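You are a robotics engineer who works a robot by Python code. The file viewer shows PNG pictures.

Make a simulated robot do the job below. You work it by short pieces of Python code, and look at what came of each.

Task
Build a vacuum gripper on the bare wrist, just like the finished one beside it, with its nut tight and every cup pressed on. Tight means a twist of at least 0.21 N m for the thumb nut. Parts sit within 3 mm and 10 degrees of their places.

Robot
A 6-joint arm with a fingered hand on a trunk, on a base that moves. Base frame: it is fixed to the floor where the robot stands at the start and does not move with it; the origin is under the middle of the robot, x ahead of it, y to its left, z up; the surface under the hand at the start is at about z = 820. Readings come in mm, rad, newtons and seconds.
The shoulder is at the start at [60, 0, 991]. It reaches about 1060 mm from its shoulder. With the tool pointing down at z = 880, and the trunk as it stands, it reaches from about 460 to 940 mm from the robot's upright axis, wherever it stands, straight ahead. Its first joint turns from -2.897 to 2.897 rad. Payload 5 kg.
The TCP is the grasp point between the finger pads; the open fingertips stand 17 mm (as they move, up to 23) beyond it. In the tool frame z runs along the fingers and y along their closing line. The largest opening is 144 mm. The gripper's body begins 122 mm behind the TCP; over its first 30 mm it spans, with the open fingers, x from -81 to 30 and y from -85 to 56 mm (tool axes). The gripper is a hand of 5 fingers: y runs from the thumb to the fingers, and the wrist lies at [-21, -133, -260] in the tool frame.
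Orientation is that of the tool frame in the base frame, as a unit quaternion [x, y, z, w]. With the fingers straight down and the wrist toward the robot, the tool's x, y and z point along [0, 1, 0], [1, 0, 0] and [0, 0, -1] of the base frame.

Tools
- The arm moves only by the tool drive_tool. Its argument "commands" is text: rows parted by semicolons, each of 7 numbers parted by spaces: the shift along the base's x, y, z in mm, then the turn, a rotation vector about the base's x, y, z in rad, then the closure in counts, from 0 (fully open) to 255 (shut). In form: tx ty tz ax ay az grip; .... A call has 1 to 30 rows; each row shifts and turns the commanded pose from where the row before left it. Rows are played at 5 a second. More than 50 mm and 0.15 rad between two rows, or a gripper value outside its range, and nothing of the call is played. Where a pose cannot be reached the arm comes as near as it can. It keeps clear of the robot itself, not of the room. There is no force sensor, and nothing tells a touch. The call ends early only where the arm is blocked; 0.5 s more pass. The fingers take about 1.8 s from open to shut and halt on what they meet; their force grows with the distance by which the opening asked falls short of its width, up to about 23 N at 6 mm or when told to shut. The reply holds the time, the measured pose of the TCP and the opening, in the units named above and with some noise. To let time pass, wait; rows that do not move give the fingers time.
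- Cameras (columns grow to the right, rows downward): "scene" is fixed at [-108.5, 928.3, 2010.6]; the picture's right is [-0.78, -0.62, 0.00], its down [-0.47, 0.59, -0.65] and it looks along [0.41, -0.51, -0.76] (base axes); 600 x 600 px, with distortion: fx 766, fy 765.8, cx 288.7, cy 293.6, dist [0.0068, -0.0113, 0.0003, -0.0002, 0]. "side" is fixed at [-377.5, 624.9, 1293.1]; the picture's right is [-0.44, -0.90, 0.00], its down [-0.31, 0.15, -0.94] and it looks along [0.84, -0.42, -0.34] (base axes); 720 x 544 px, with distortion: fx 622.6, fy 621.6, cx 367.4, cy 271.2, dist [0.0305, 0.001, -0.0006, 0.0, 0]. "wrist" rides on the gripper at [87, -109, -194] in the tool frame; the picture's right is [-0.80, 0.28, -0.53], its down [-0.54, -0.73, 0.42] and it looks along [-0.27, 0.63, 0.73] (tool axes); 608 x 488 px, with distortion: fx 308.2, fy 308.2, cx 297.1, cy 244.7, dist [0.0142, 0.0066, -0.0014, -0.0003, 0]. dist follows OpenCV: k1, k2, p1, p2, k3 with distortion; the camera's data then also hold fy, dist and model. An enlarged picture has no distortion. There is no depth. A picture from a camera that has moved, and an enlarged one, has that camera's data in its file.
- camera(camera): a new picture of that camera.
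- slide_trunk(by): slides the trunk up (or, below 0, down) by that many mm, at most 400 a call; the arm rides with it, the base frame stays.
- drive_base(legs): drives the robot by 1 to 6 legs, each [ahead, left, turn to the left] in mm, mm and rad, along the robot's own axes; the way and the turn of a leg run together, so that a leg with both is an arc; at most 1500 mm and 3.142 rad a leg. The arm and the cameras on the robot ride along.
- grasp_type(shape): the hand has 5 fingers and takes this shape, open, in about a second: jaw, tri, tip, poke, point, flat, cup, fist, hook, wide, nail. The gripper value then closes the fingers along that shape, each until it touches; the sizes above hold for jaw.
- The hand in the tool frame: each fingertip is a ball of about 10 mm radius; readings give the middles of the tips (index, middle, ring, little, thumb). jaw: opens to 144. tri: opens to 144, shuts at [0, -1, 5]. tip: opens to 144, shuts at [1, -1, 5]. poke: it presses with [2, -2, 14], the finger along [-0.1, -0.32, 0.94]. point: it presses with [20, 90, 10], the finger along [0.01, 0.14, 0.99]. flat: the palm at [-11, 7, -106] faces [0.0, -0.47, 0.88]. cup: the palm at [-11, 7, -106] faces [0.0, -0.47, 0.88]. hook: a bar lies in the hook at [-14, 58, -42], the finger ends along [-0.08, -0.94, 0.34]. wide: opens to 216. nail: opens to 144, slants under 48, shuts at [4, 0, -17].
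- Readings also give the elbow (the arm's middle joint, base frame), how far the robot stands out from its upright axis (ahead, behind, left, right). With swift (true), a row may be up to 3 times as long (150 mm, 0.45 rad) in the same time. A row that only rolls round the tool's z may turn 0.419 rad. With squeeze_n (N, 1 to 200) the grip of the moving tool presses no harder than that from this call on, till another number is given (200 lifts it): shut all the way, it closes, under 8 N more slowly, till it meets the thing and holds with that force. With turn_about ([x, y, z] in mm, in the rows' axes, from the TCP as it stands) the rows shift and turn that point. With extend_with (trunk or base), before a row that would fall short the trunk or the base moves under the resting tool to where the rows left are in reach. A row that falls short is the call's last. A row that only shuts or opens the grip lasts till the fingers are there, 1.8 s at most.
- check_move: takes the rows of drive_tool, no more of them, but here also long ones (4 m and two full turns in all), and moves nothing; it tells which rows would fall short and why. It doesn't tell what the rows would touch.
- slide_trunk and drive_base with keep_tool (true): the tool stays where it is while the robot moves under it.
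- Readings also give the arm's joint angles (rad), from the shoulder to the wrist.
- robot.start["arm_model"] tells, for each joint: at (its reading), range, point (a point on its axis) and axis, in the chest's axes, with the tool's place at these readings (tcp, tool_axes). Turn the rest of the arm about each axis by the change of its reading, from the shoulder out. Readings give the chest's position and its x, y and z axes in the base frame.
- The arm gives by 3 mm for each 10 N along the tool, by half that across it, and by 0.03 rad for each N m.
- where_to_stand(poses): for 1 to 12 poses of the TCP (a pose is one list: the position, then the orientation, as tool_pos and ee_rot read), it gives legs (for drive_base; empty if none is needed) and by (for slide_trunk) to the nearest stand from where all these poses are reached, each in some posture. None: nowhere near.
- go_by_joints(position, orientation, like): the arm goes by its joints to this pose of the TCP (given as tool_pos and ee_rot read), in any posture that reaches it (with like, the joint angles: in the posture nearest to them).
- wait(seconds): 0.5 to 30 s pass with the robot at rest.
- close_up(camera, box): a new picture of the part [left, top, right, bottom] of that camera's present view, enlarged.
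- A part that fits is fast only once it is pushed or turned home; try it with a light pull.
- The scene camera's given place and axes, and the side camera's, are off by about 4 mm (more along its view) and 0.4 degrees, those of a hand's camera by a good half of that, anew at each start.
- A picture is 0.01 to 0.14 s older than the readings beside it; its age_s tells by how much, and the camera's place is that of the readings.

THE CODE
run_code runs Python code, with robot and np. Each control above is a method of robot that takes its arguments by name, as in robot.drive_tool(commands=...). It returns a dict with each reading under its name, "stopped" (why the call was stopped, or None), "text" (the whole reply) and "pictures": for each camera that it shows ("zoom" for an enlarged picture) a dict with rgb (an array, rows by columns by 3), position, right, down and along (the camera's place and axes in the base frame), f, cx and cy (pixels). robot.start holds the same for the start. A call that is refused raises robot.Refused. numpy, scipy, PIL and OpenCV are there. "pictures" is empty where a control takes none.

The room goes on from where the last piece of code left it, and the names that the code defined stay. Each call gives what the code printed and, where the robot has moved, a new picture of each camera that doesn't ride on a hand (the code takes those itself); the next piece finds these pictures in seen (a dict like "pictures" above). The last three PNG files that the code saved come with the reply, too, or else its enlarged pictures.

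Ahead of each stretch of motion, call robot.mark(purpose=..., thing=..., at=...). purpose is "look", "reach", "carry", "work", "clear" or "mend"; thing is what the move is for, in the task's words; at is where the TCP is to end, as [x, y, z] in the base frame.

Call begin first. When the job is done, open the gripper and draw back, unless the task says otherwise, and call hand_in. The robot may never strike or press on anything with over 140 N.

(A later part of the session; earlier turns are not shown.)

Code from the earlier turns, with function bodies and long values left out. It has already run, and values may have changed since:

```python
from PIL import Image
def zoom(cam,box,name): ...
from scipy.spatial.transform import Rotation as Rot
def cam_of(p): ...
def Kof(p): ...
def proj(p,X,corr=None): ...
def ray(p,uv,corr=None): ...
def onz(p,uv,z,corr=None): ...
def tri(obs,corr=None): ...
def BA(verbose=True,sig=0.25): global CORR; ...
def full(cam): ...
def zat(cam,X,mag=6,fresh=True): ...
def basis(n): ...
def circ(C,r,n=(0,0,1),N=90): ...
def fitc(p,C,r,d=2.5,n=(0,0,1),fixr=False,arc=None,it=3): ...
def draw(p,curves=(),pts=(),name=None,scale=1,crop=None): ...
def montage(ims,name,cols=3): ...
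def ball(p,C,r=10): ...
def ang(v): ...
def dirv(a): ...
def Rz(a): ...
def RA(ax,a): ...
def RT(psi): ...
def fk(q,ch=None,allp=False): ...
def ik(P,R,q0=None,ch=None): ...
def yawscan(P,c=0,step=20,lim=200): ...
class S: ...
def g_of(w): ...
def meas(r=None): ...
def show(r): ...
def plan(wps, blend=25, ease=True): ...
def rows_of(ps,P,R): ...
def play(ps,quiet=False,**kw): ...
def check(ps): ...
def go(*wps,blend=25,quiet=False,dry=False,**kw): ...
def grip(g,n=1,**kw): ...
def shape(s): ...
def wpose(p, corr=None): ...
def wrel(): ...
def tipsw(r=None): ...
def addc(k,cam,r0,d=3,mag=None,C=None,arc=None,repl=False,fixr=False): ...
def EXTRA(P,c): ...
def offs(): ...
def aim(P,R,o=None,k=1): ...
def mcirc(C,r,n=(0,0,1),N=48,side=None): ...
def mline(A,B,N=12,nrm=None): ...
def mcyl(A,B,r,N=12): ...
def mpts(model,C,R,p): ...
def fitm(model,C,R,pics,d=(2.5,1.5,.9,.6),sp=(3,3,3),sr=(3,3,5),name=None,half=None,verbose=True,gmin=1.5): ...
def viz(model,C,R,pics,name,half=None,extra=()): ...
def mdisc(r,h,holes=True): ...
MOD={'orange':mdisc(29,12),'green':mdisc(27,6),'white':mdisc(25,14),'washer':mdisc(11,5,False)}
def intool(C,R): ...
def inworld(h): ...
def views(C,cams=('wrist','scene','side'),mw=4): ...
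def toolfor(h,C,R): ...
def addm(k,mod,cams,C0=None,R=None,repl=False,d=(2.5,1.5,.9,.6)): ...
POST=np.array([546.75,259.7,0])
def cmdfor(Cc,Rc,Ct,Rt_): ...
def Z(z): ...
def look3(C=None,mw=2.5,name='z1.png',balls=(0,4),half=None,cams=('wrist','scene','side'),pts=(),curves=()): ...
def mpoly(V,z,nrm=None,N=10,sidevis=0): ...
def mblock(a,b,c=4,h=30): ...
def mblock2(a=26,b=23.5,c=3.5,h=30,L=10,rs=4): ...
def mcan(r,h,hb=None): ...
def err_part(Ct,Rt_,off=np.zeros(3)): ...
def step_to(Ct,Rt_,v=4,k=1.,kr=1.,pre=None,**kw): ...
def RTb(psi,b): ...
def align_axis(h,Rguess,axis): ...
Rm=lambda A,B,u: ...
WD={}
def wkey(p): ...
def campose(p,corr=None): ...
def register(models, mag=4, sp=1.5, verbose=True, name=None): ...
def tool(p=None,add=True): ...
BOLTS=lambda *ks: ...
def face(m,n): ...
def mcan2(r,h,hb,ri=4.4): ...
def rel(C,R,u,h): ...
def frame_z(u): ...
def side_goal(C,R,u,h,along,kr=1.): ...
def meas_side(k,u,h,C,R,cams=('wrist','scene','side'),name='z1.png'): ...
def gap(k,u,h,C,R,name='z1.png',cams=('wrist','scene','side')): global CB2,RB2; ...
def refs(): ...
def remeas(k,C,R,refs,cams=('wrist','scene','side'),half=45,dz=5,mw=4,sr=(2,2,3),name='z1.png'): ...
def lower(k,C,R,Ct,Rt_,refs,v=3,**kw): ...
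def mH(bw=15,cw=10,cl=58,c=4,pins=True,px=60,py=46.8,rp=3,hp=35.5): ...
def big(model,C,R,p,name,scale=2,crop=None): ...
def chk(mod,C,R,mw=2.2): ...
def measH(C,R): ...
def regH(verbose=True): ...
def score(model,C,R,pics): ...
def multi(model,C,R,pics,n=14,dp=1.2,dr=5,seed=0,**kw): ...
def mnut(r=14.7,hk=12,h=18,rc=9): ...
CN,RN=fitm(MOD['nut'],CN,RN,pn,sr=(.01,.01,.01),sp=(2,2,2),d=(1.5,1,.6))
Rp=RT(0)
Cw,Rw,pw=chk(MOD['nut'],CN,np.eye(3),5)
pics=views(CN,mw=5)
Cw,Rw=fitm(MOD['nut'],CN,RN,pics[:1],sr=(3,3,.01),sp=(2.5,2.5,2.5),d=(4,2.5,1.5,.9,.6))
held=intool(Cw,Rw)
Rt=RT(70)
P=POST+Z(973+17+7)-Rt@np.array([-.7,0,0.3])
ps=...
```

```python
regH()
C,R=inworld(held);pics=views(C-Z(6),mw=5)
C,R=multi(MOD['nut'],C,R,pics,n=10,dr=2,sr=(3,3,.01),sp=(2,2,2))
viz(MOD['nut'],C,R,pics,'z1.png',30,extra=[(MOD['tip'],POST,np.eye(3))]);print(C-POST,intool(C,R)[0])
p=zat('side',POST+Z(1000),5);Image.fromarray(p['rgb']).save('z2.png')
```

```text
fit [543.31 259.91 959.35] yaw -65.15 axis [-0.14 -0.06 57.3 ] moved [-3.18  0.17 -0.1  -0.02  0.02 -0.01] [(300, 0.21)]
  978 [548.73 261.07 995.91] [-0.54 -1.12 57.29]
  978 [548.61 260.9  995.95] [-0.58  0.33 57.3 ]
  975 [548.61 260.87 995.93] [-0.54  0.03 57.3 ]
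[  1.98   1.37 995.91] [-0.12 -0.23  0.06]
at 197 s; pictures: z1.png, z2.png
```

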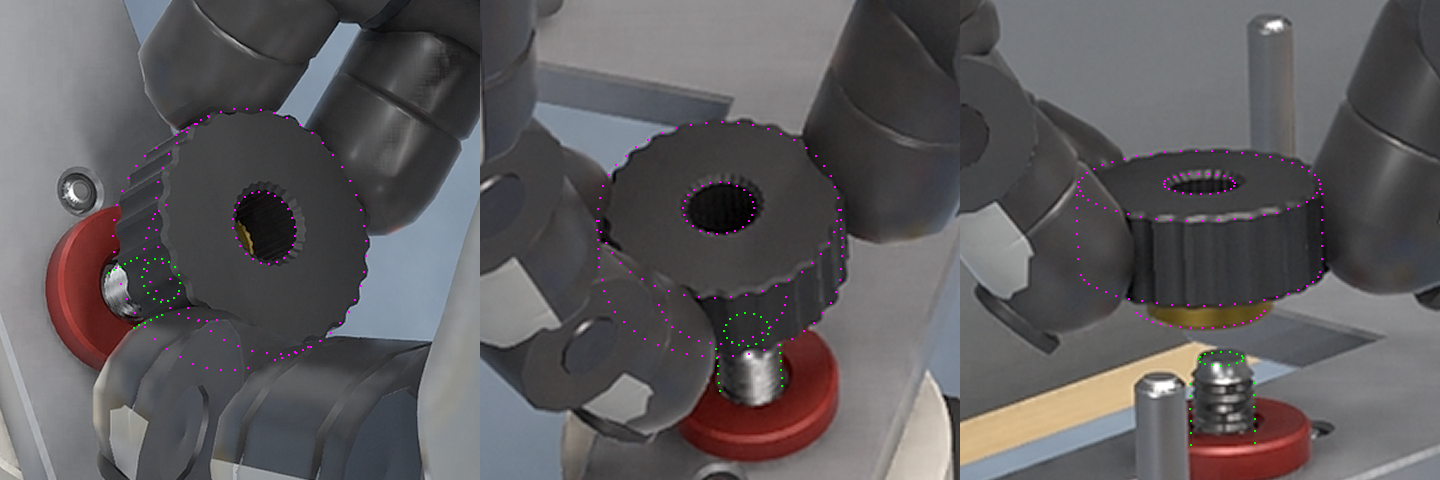

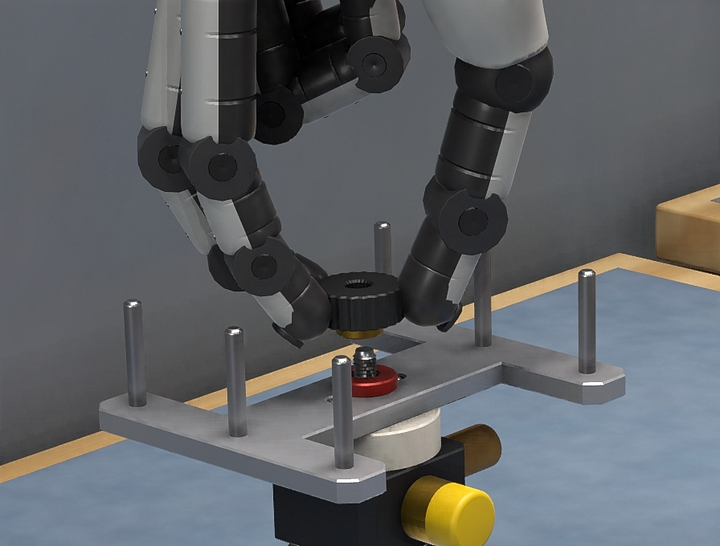

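```python
def measnut(C,R,cams=('wrist','scene','side'),n=8):
    if 'wrist' in cams: regH(False)
    pics=views(C-Z(6),cams,5)
    C,R=multi(MOD['nut'],C,R,pics,n=n,dr=1.5,sr=(2,2,.01),sp=(2,2,2))
    viz(MOD['nut'],C,R,pics,'z1.png',30,extra=[(MOD['tip'],POST,np.eye(3))]);print('nut',C-POST,'hand err',meas()[0]-S.P);return C,R
P1=S.P+[-1.7,-1.2,0]+Z(991.5-C[2])
go((P1+Z(1.5),None,None,2),(P1,None,None,2),blend=1)
C,R=measnut(POST+Z(991.5),R)
```

```text
t 199.0 pos [544.7 259.2 992.3] err [ 0.31  0.46 -0.59] roterr(deg) [-0.05  0.36 -0.39] w 22.0 stopped None
  981 [545.9  257.6  991.63] [-0.    0.24 57.3 ]
  979 [545.91 257.6  991.63] [-0.17  0.65 57.3 ]
  979 [545.91 257.62 991.62] [-0.13  1.02 57.29]
nut [ -0.85  -2.1  991.63] hand err [ 0.31  0.46 -0.59]
at 199 s; pictures: scene, side, z1.png
```

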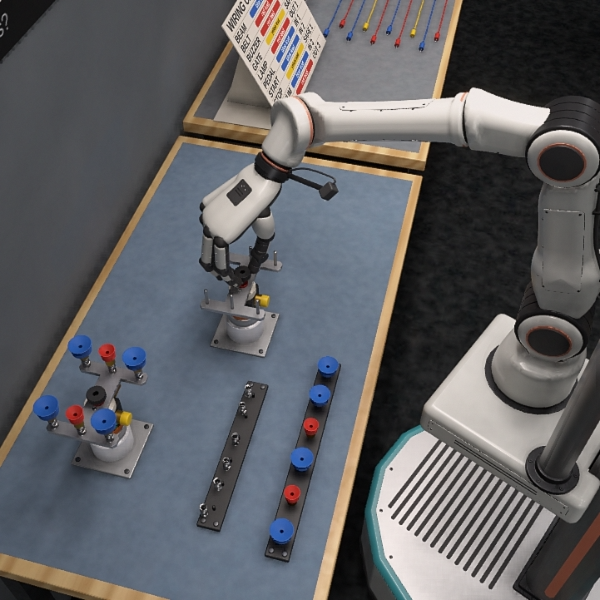

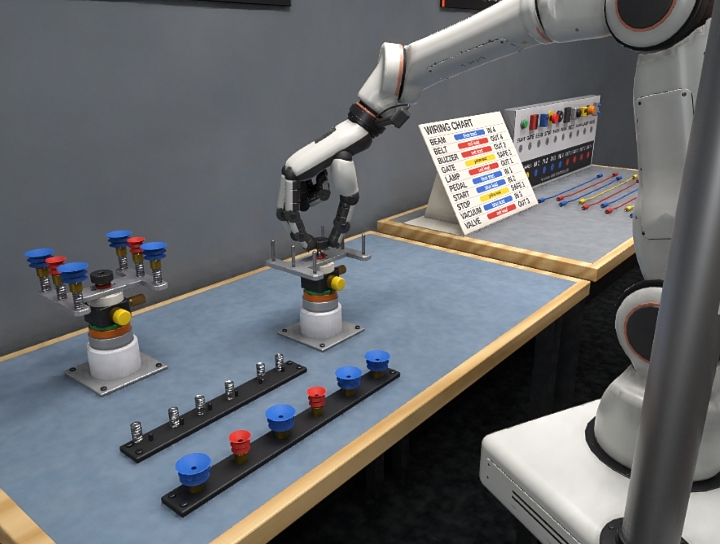

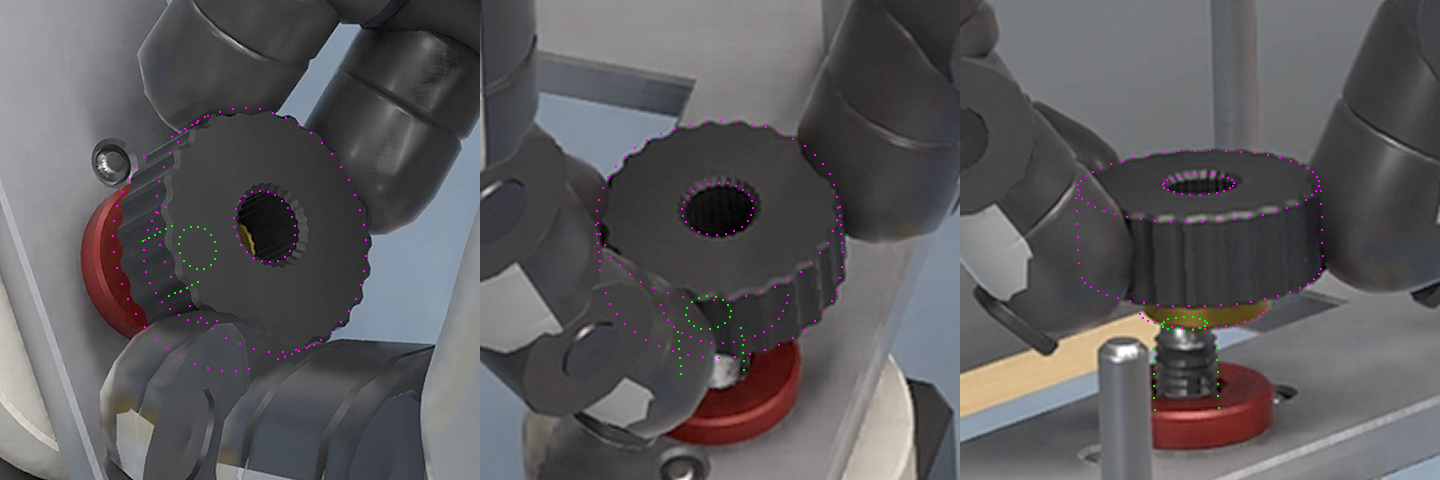

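```python
P1=S.P+[.4,1.0,-.8]
go((P1,None,None,2))
C,R=measnut(POST+Z(990.8),R)
```

```text
t 199.7 pos [544.7 259.2 992.3] err [-0.09 -0.54  0.21] roterr(deg) [-0.05  0.36 -0.51] w 19.9 stopped None
  1032 [545.83 257.65 991.37] [-0.84  1.48 57.27]
  1031 [545.83 257.65 991.36] [-0.83  1.19 57.28]
  1025 [545.9  257.67 991.35] [-0.82  0.61 57.29]
nut [ -0.92  -2.05 991.37] hand err [-0.09 -0.54  0.21]
at 200 s; pictures: scene, side, z1.png
```

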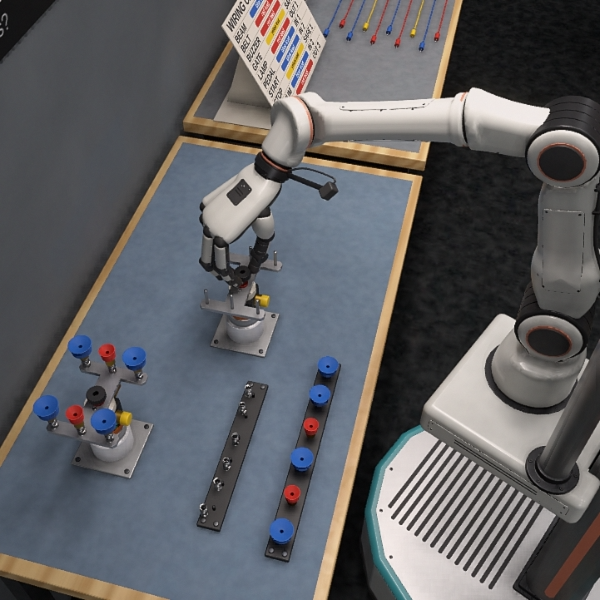

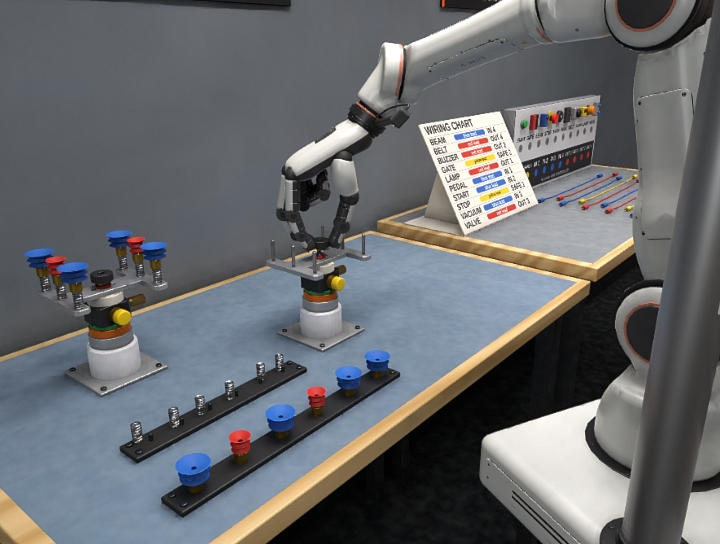

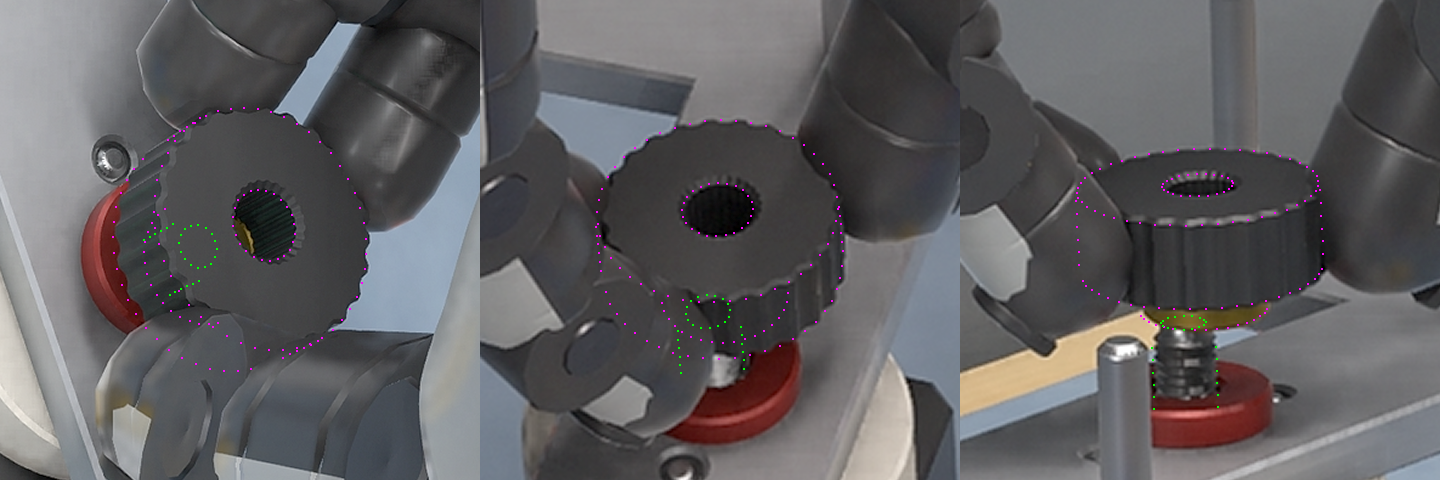

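```python
P1=S.P+[.9,1.5,0]
go((P1,None,None,2))
C,R=measnut(POST+Z(991),R)
```

```text
t 200.1 pos [547.2 259.5 991.5] err [ 1.51 -1.74 -0.59] roterr(deg) [-0.05  0.36 -0.51] w 19.5 stopped None
  1034 [547.28 258.88 991.17] [-1.35  1.2  57.27]
  1034 [547.3  258.85 991.17] [-1.43  0.9  57.28]
  1032 [547.27 258.91 991.19] [-1.46  1.03 57.27]
nut [  0.53  -0.82 991.17] hand err [ 1.51 -1.74 -0.59]
at 200 s; pictures: scene, side, z1.png
```

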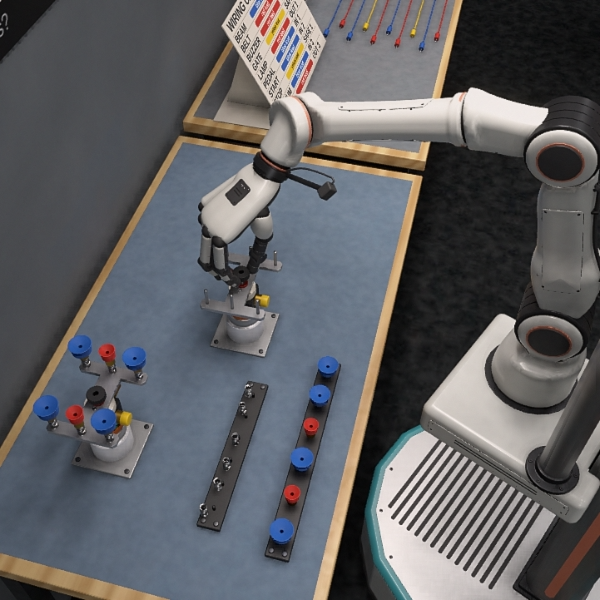

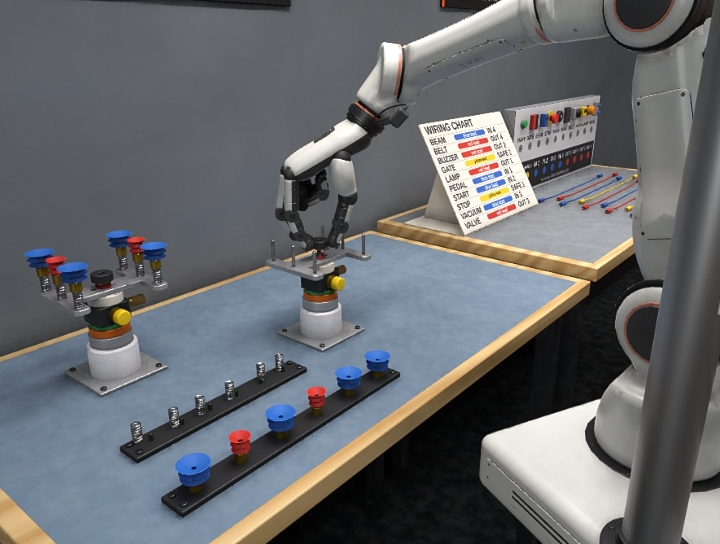

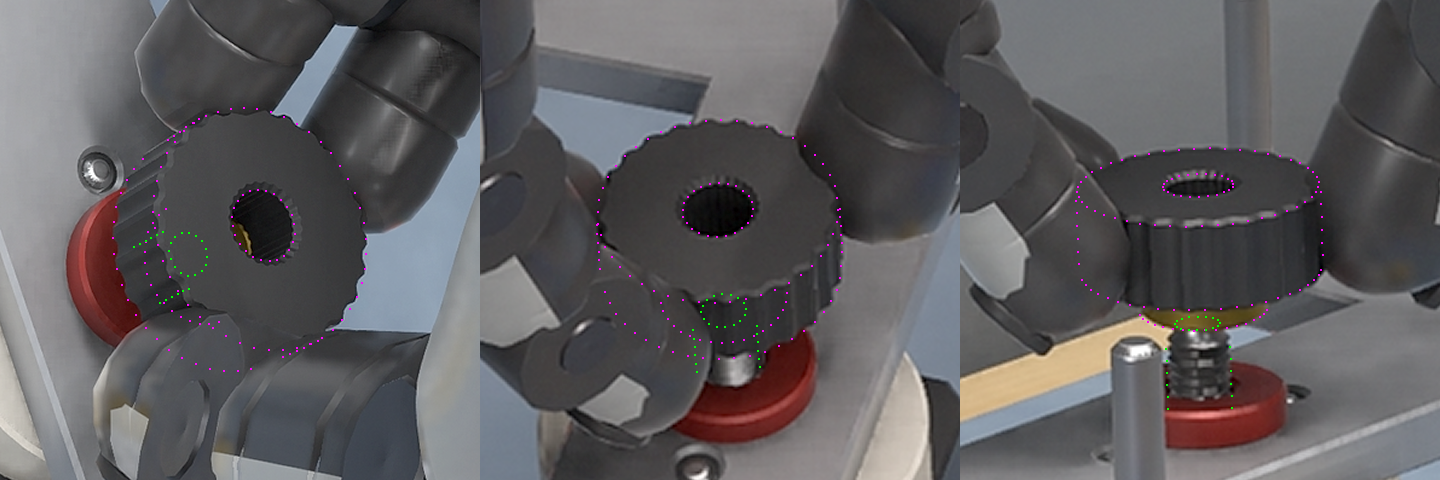

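```python
robot.mark(purpose='work',thing='thumb nut',at=[547,260,985])
go((S.P-Z(5.5),None,None,2))
C,R=measnut(POST+Z(987),R);print(S.last['fingertips'])
```

```text
t 201.3 pos [545.  261.6 986.6] err [-0.69  0.36  0.01] roterr(deg) [-0.05  0.36 -0.39] w 19.3 stopped None
  964 [546.84 260.06 986.84] [-1.21 -0.5  57.29]
  963 [546.56 259.99 986.87] [-0.85 -0.29 57.29]
  963 [546.57 260.03 986.89] [-1.01  0.01 57.29]
nut [  0.09   0.36 986.84] hand err [-0.69  0.36  0.01]
[[11.1, 18.4, 5.4], [-11.7, 18.0, 5.2], [-36.1, -6.1, -92.7], [-52.8, -6.8, -99.5], [0.5, -23.9, 5.7]]
at 201 s; pictures: scene, side, z1.png
```

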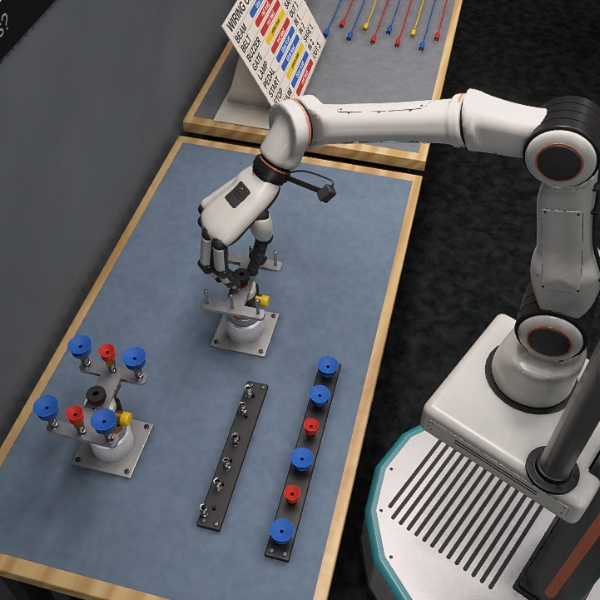

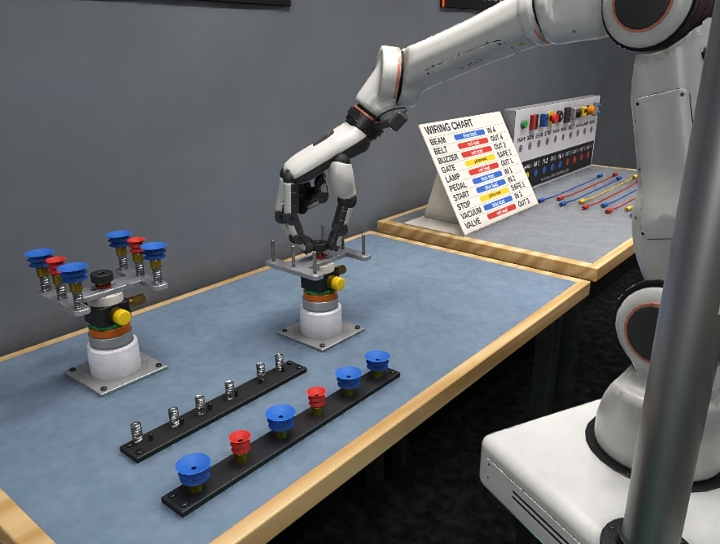

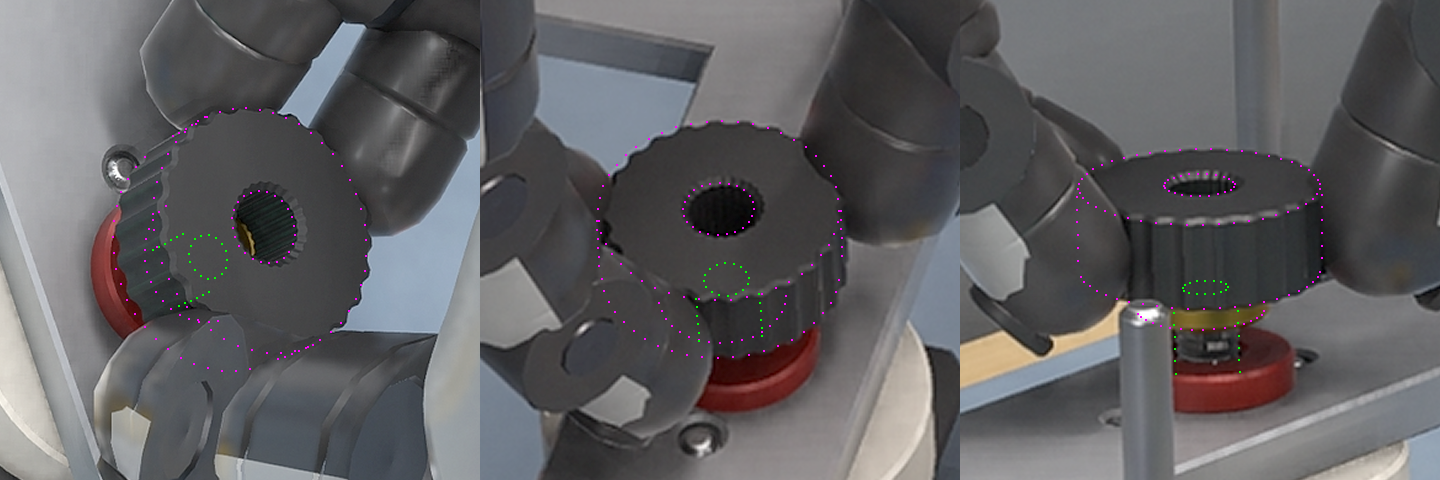

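```python
AX=S.P.copy()
def stroke(psi1,dz=0,step=14,g=None,center=None,**kw):
    psi0=ang(S.R[:,1]);n=int(np.ceil(abs(psi1-psi0)/step))+1
    w=np.ones(n);w[0]=w[-1]=.5;u=np.cumsum(w)/w.sum()
    return [(S.P+Z(dz*t),RT(psi0+(psi1-psi0)*t),S.g if g is None else g) for t in u]
play([(S.P-Z(1),S.R,255)]+[(p-Z(1),r_,g) for p,r_,g in stroke(-38,0,8.4)],squeeze_n=12)
C,R=measnut(POST+Z(986),np.eye(3));print(S.last['fingertips'])
```

```text
t 204.7 pos [544.9 261.2 986.2] err [-0.79 -0.04  0.61] roterr(deg) [-0.11 -0.31 -0.3 ] w 18.7 stopped None
  788 [545.9  259.67 986.88] [-1.05 -0.01 57.29]
  783 [545.95 259.66 986.9 ] [-0.84 -0.19 57.29]
  776 [545.88 259.63 986.91] [-0.49 -0.74 57.29]
nut [ -0.85  -0.03 986.88] hand err [-0.79 -0.04  0.61]
[[12.7, 17.4, 6.3], [-12.5, 17.8, 5.4], [-36.1, -6.1, -92.7], [-52.8, -6.8, -99.5], [-1.1, -24.1, 4.2]]
at 205 s; pictures: scene, side, z1.png
```

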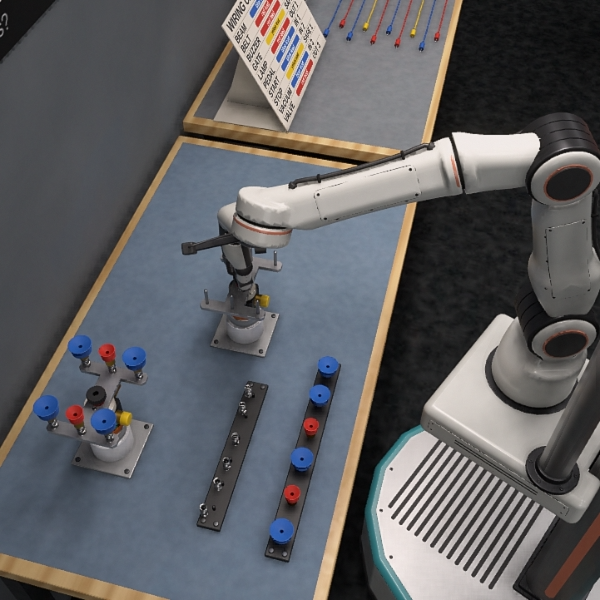

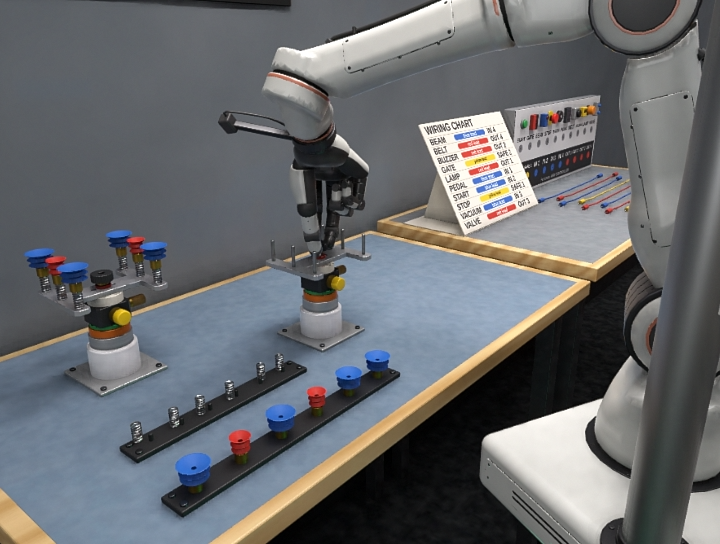

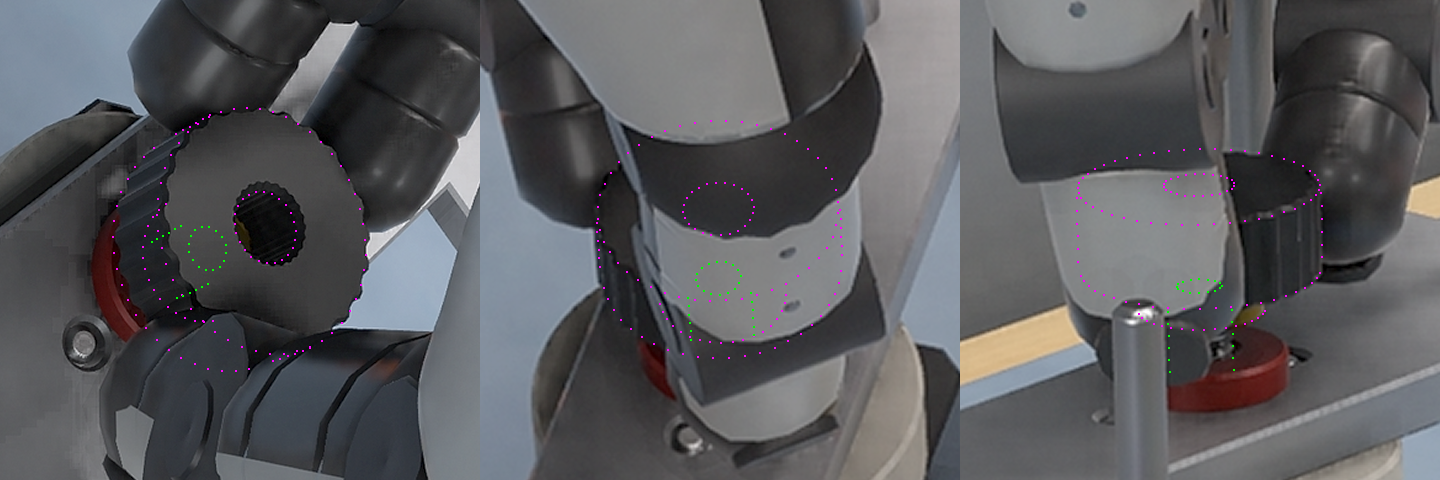

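```python
GO=g_of(34)
play([(S.P,S.R,GO)]*2+stroke(84,1.0,20,GO))
C,R=measnut(POST+Z(986.5),np.eye(3));print(S.last['fingertips'])
p=zat('side',POST+Z(1000),5);Image.fromarray(p['rgb']).save('z2.png')
```

```text
t 208.6 pos [545.1 261.3 986.3] err [-0.59  0.06 -0.29] roterr(deg) [0.01 0.23 0.04] w 33.7 stopped None
  1099 [546.28 259.75 986.57] [-0.68 -0.04 57.3 ]
  1099 [546.29 259.76 986.58] [-0.82  0.03 57.29]
  1098 [546.28 259.75 986.57] [-0.66  0.09 57.3 ]
nut [ -0.47   0.05 986.57] hand err [-0.59  0.06 -0.29]
[[13.6, 26.8, 4.9], [-12.1, 27.4, 6.1], [-36.0, -9.9, -78.8], [-51.4, -12.7, -88.1], [-0.4, -28.3, 3.7]]
at 209 s; pictures: scene, side, z1.png, z2.png
```

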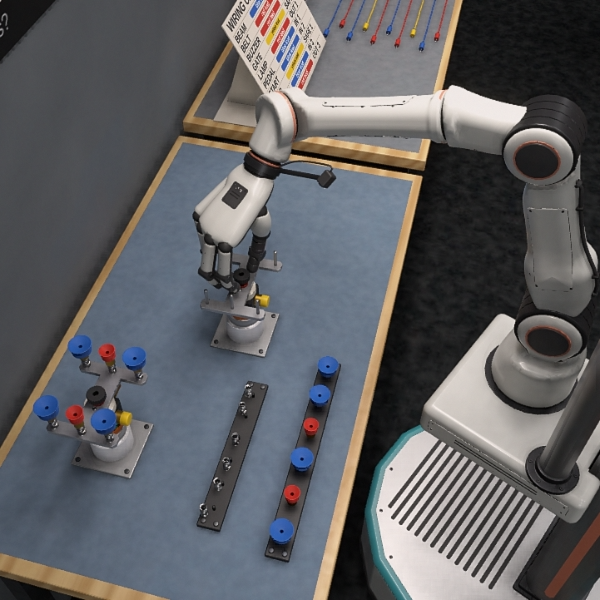

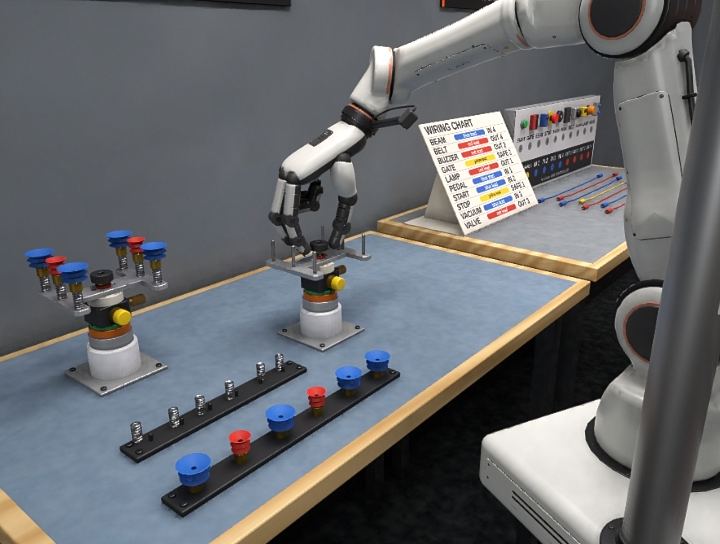

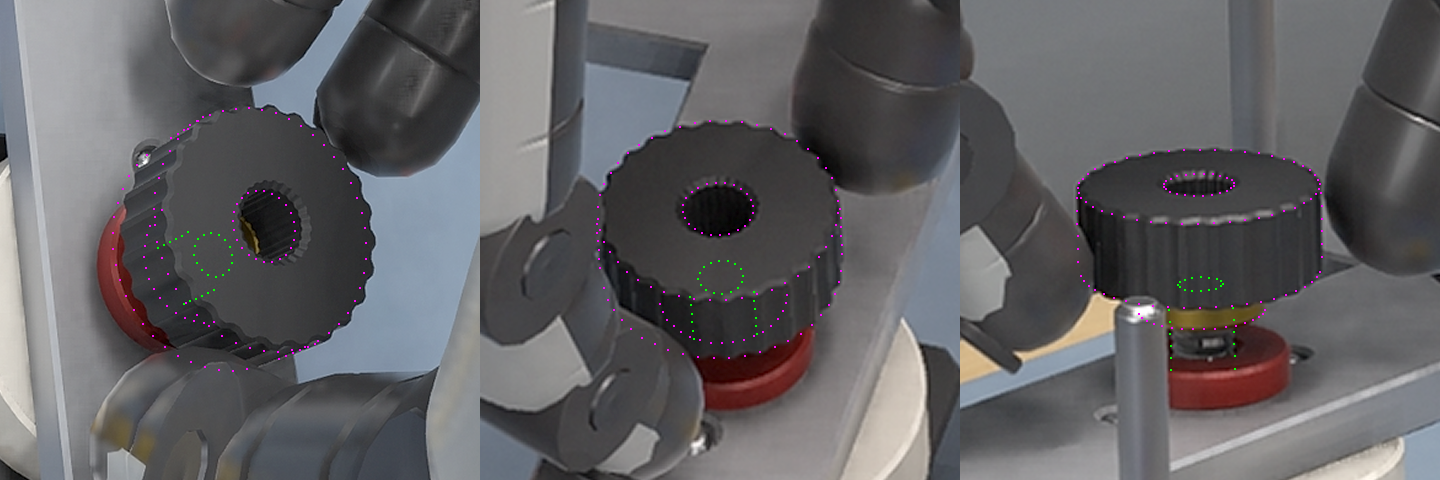

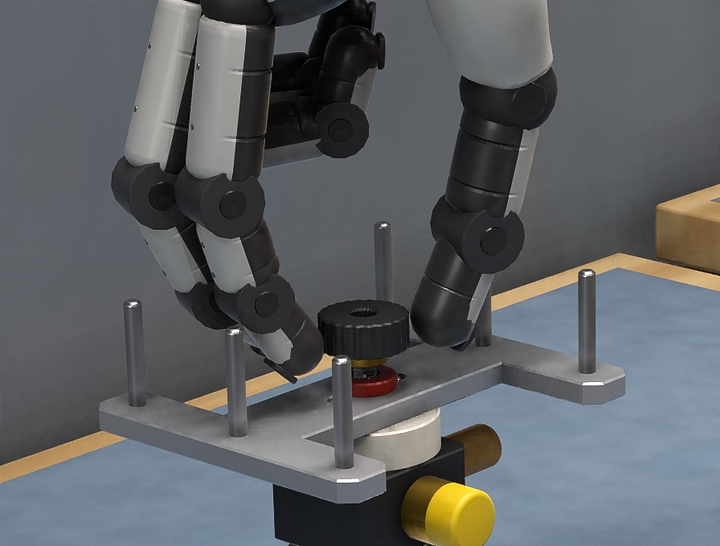

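```python
def seq(P0,psi0,psi1,step,g,dz=0):
    n=int(np.ceil(abs(psi1-psi0)/step))+1;w=np.ones(n);w[0]=w[-1]=.5;u=np.cumsum(w)/w.sum()
    return [(P0+Z(dz*t),RT(psi0+(psi1-psi0)*t),g) for t in u]
def nut_z():
    pics=views(POST+Z(980),('scene','side'))
    C,R=fitm(MOD['nut'],POST+Z(NZ[-1]-.5),np.eye(3),pics,sr=(.5,.5,.01),sp=(.5,.5,2),d=(1.5,1,.6),verbose=False)
    viz(MOD['nut'],C,R,pics,'z1.png',30);NZ.append(C[2]);print('nut',C-POST);return C
NZ=[986.57];AXY=np.array([546.1,260.9,0])
def cycle(sq=12):
    zt=NZ[-1]+.1;P=AXY+Z(zt)
    rows=[(P,RT(84),255)]*2+seq(P,84,-100,16,255,-.7)
    play(rows,squeeze_n=sq,quiet=True);r=S.last
    print('end of stroke',r['t'],'w',r['grip_width'],'err',meas()[0]-S.P,np.degrees(Rot.from_matrix(meas()[1]@S.R.T).as_rotvec()),[r['fingertips'][i] for i in(0,1,4)])
    P2=S.P.copy()
    rows=[(P2,RT(-100),GO)]*1+[(P2+Z(9),RT(-94),GO)]+[(P2+Z(9),RT(a),GO) for a in np.linspace(-94,76,9)[1:]]+[(P2,RT(84),GO)]
    play(rows,quiet=True);return nut_z()
for i in range(2): cycle()
```

```text
end of stroke 212.8 w 22.0 err [-1.    2.1  -1.17] [-0.01 -0.11 -0.1 ] [[12.3, 19.6, 4.0], [-12.9, 20.4, 5.1], [-1.3, -22.4, 3.4]]
nut [ -0.42   0.14 985.91]
end of stroke 221.2 w 22.9 err [-1.4   0.4  -1.51] [ 0.09 -0.24 -0.21] [[12.2, 18.6, 4.5], [-12.6, 18.3, 5.1], [-1.7, -22.9, 4.1]]
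nut [ -0.45   0.14 985.3 ]
at 225 s; pictures: scene, side, z1.png
```

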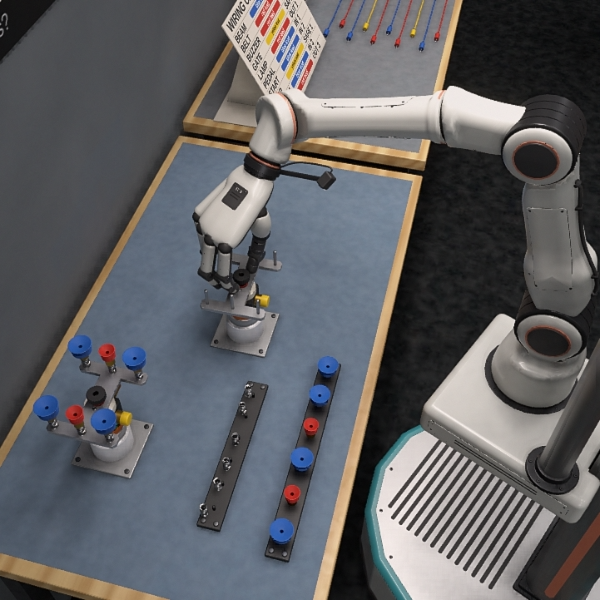

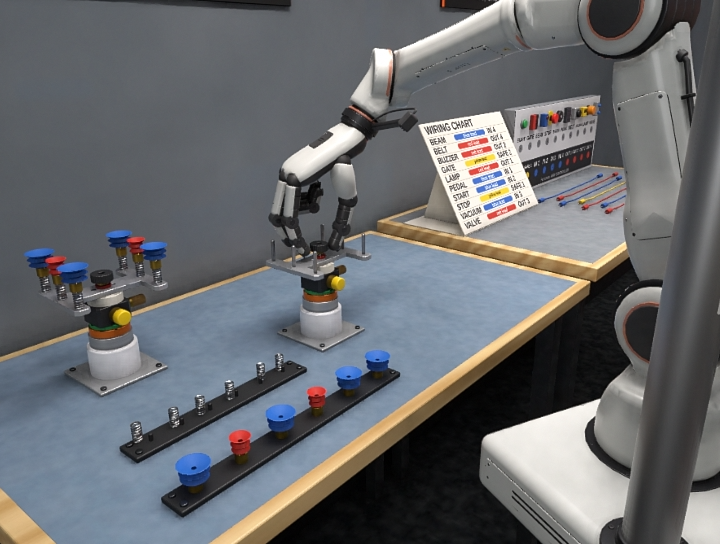

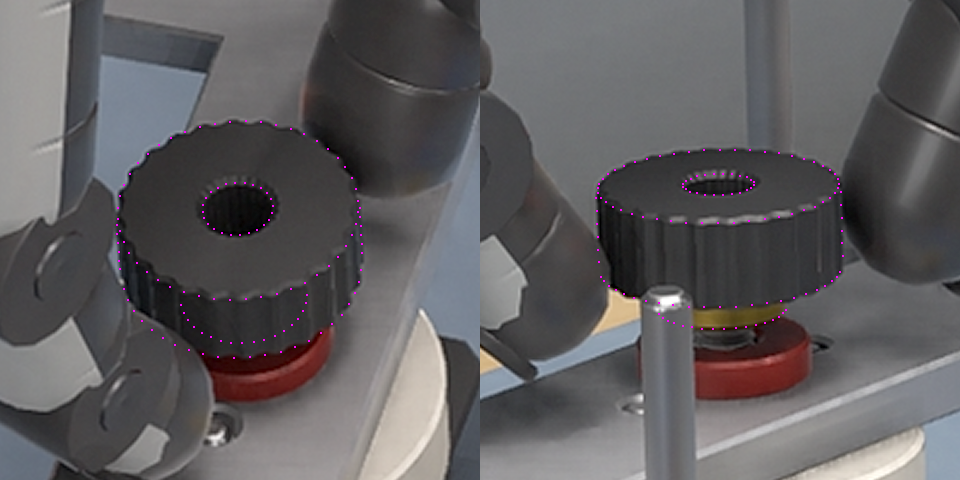

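```python
def cycle(sq=12,zo=.9):
    zt=NZ[-1]+zo;P=AXY+Z(zt)
    rows=[(P,RT(84),255)]*2+seq(P,84,-100,16,255,-.7)
    play(rows,squeeze_n=sq,quiet=True);r=S.last
    print('end of stroke',r['t'],'w',r['grip_width'],'err',meas()[0]-S.P,np.degrees(Rot.from_matrix(meas()[1]@S.R.T).as_rotvec()),[r['fingertips'][i] for i in(0,1,4)])
    P2=S.P.copy()
    rows=[(P2,RT(-100),GO)]*1+[(P2+Z(9),RT(-94),GO)]+[(P2+Z(9),RT(a),GO) for a in np.linspace(-94,76,9)[1:]]+[(P2,RT(84),GO)]
    play(rows,quiet=True);return nut_z()
for i in range(4):
    cycle()
    if NZ[-2]-NZ[-1]<.42: break
```

```text
end of stroke 229.7 w 21.3 err [-0.4  1.  -2.2] [-0.03 -0.34 -0.1 ] [[11.9, 20.6, 6.1], [-12.9, 18.7, 4.9], [-2.4, -22.1, 3.7]]
nut [ -0.32   0.11 984.61]
end of stroke 238.2 w 18.9 err [-2.3   1.1  -2.71] [0.   0.   0.02] [[12.7, 21.2, 6.8], [-12.1, 17.9, 5.9], [-3.9, -21.4, 4.1]]
nut [ -0.37   0.13 984.08]
end of stroke 246.7 w 22.1 err [-0.6   1.8  -2.08] [ 0.1  -0.12 -0.1 ] [[11.6, 19.2, 5.5], [-13.5, 18.4, 5.5], [-2.6, -22.0, 4.3]]
nut [ -0.4    0.1  983.48]
end of stroke 255.5 w 20.0 err [-1.6  -0.1  -3.38] [-0.15 -0.45  0.13] [[12.0, 17.8, 6.5], [-12.8, 18.2, 4.7], [-1.1, -23.0, 4.0]]
nut [ -0.42   0.09 982.87]
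at 260 s; pictures: scene, side, z1.png
```

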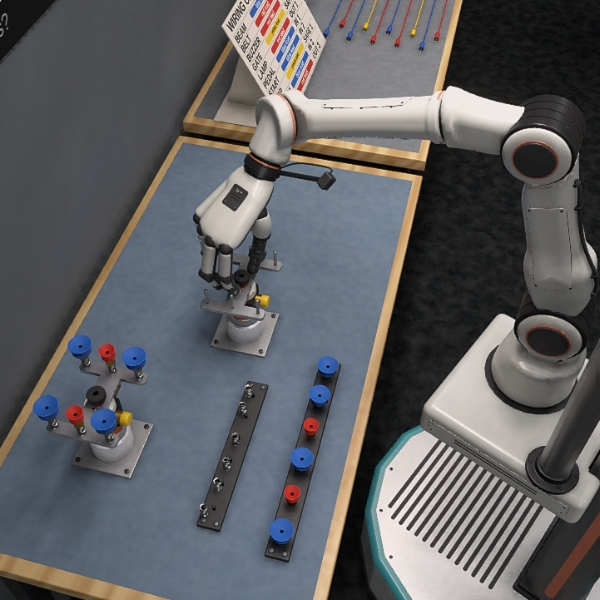

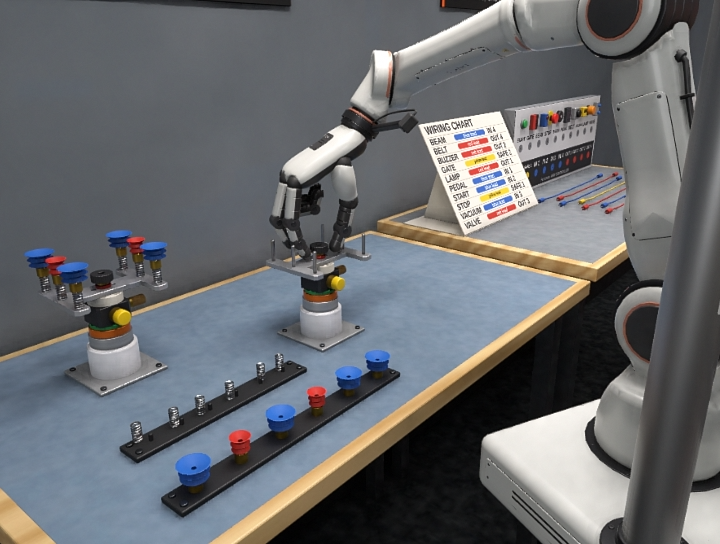

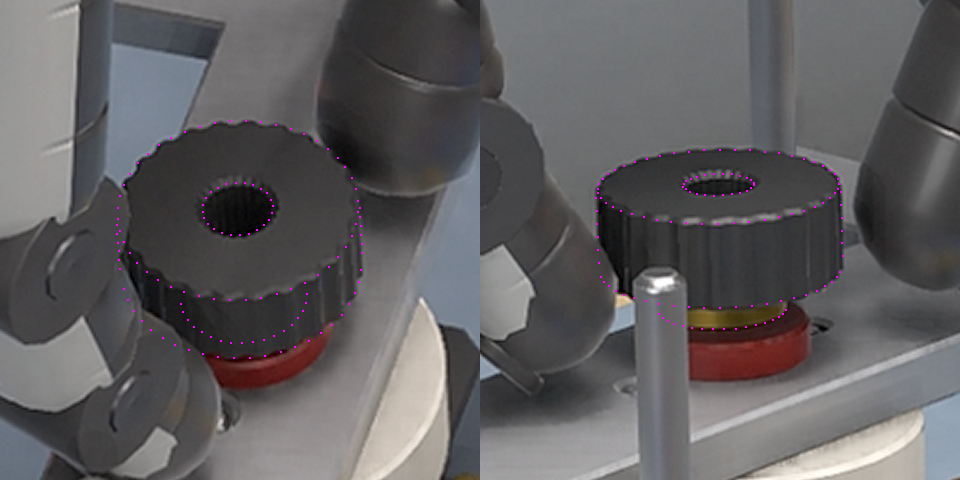

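```python
P=AXY+Z(NZ[-1]+.8)
play([(P,RT(84),255)]*3,squeeze_n=200);print(S.last['fingertips'])
def nutpic():
    p0=full('wrist');return robot.close_up(camera='wrist',box=[243,272,343,352])['pictures']['zoom']
def tstep(psi):
    play(seq(S.P,ang(S.R[:,1]),psi,10,255),quiet=True);r=S.last
    print(psi,'w',r['grip_width'],'err',meas()[0]-S.P,np.degrees(Rot.from_matrix(meas()[1]@S.R.T).as_rotvec()),np.degrees(offs()[1]),[r['fingertips'][i] for i in(0,1,4)])
    return Image.fromarray(nutpic()['rgb']).point(lambda v:int(255*(v/255)**.6))
ims=[Image.fromarray(nutpic()['rgb']).point(lambda v:int(255*(v/255)**.6))]
for a in(54,24): ims.append(tstep(a))
montage(ims,'z1.png')
```

```text
t 261.3 pos [546.7 259.8 980.3] err [ 0.6  -1.1  -3.37] roterr(deg) [ 0.11 -0.01  0.04] w 20.3 stopped None
[[12.7, 20.0, 7.0], [-12.0, 17.7, 5.3], [-34.8, -9.7, -86.6], [-50.7, -9.9, -94.9], [0.6, -22.4, 4.4]]
54 w 18.7 err [ 0.9  -1.3  -3.77] [ 0.18  0.54 -0.11] [ 0.05  0.54 -0.25] [[13.2, 18.5, 5.7], [-12.0, 17.7, 5.3], [0.6, -22.4, 4.4]]
24 w 18.6 err [ 0.1  -0.7  -4.17] [0.06 0.1  0.08] [0.01 0.13 0.04] [[13.2, 18.5, 5.7], [-11.9, 17.0, 4.9], [0.6, -22.4, 4.4]]
at 264 s; pictures: scene, side, z1.png
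```

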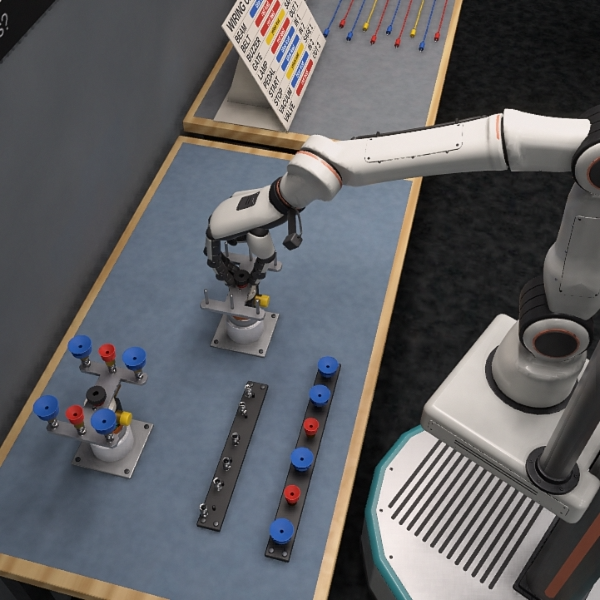

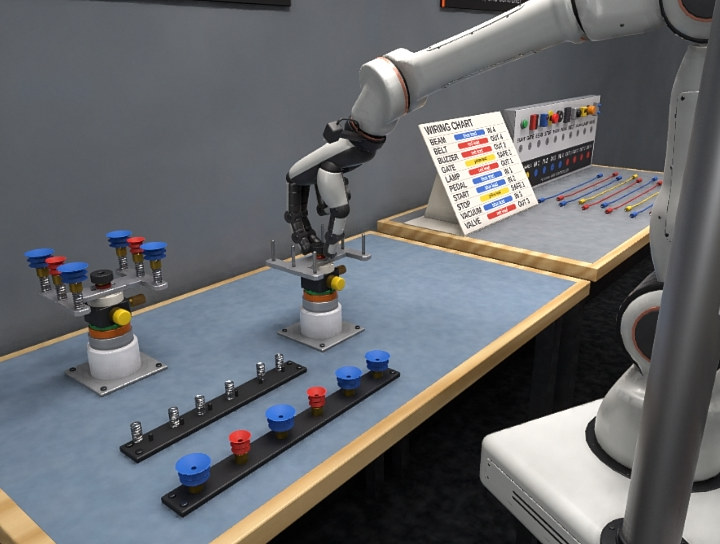

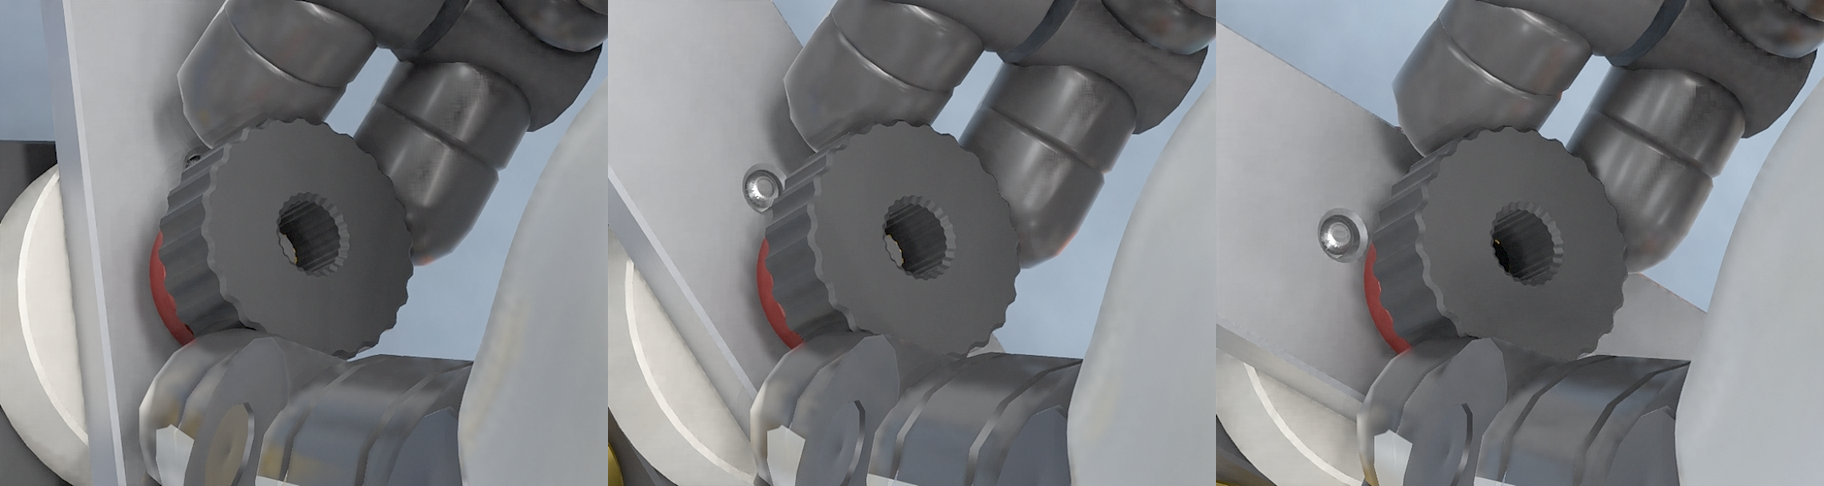

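```python
S.P=S.P+Z(-3.4)
play([(S.P+Z(2),RT(20),255)],quiet=True)
ims=[]
for a in(-2,-24,-46): ims.append(tstep(a))
montage(ims,'z1.png')
```

```text
-2 w 18.4 err [-0.8  -1.5  -0.67] [0.41 0.07 0.06] [0.56 0.17 0.01] [[11.3, 18.9, 5.7], [-12.9, 17.1, 5.6], [-1.1, -22.1, 3.5]]
-24 w 18.4 err [-2.3  -0.2  -1.57] [ 0.25 -0.38  0.01] [ 0.11 -0.35  0.09] [[11.3, 18.9, 5.7], [-12.9, 17.1, 5.6], [0.7, -21.6, 3.7]]
-46 w 18.3 err [-2.5   0.1  -1.47] [ 0.19 -0.17 -0.31] [ 0.2  -0.3  -0.26] [[11.3, 18.9, 5.7], [-12.9, 17.1, 5.6], [0.7, -21.6, 3.7]]
at 268 s; pictures: scene, side, z1.png
```

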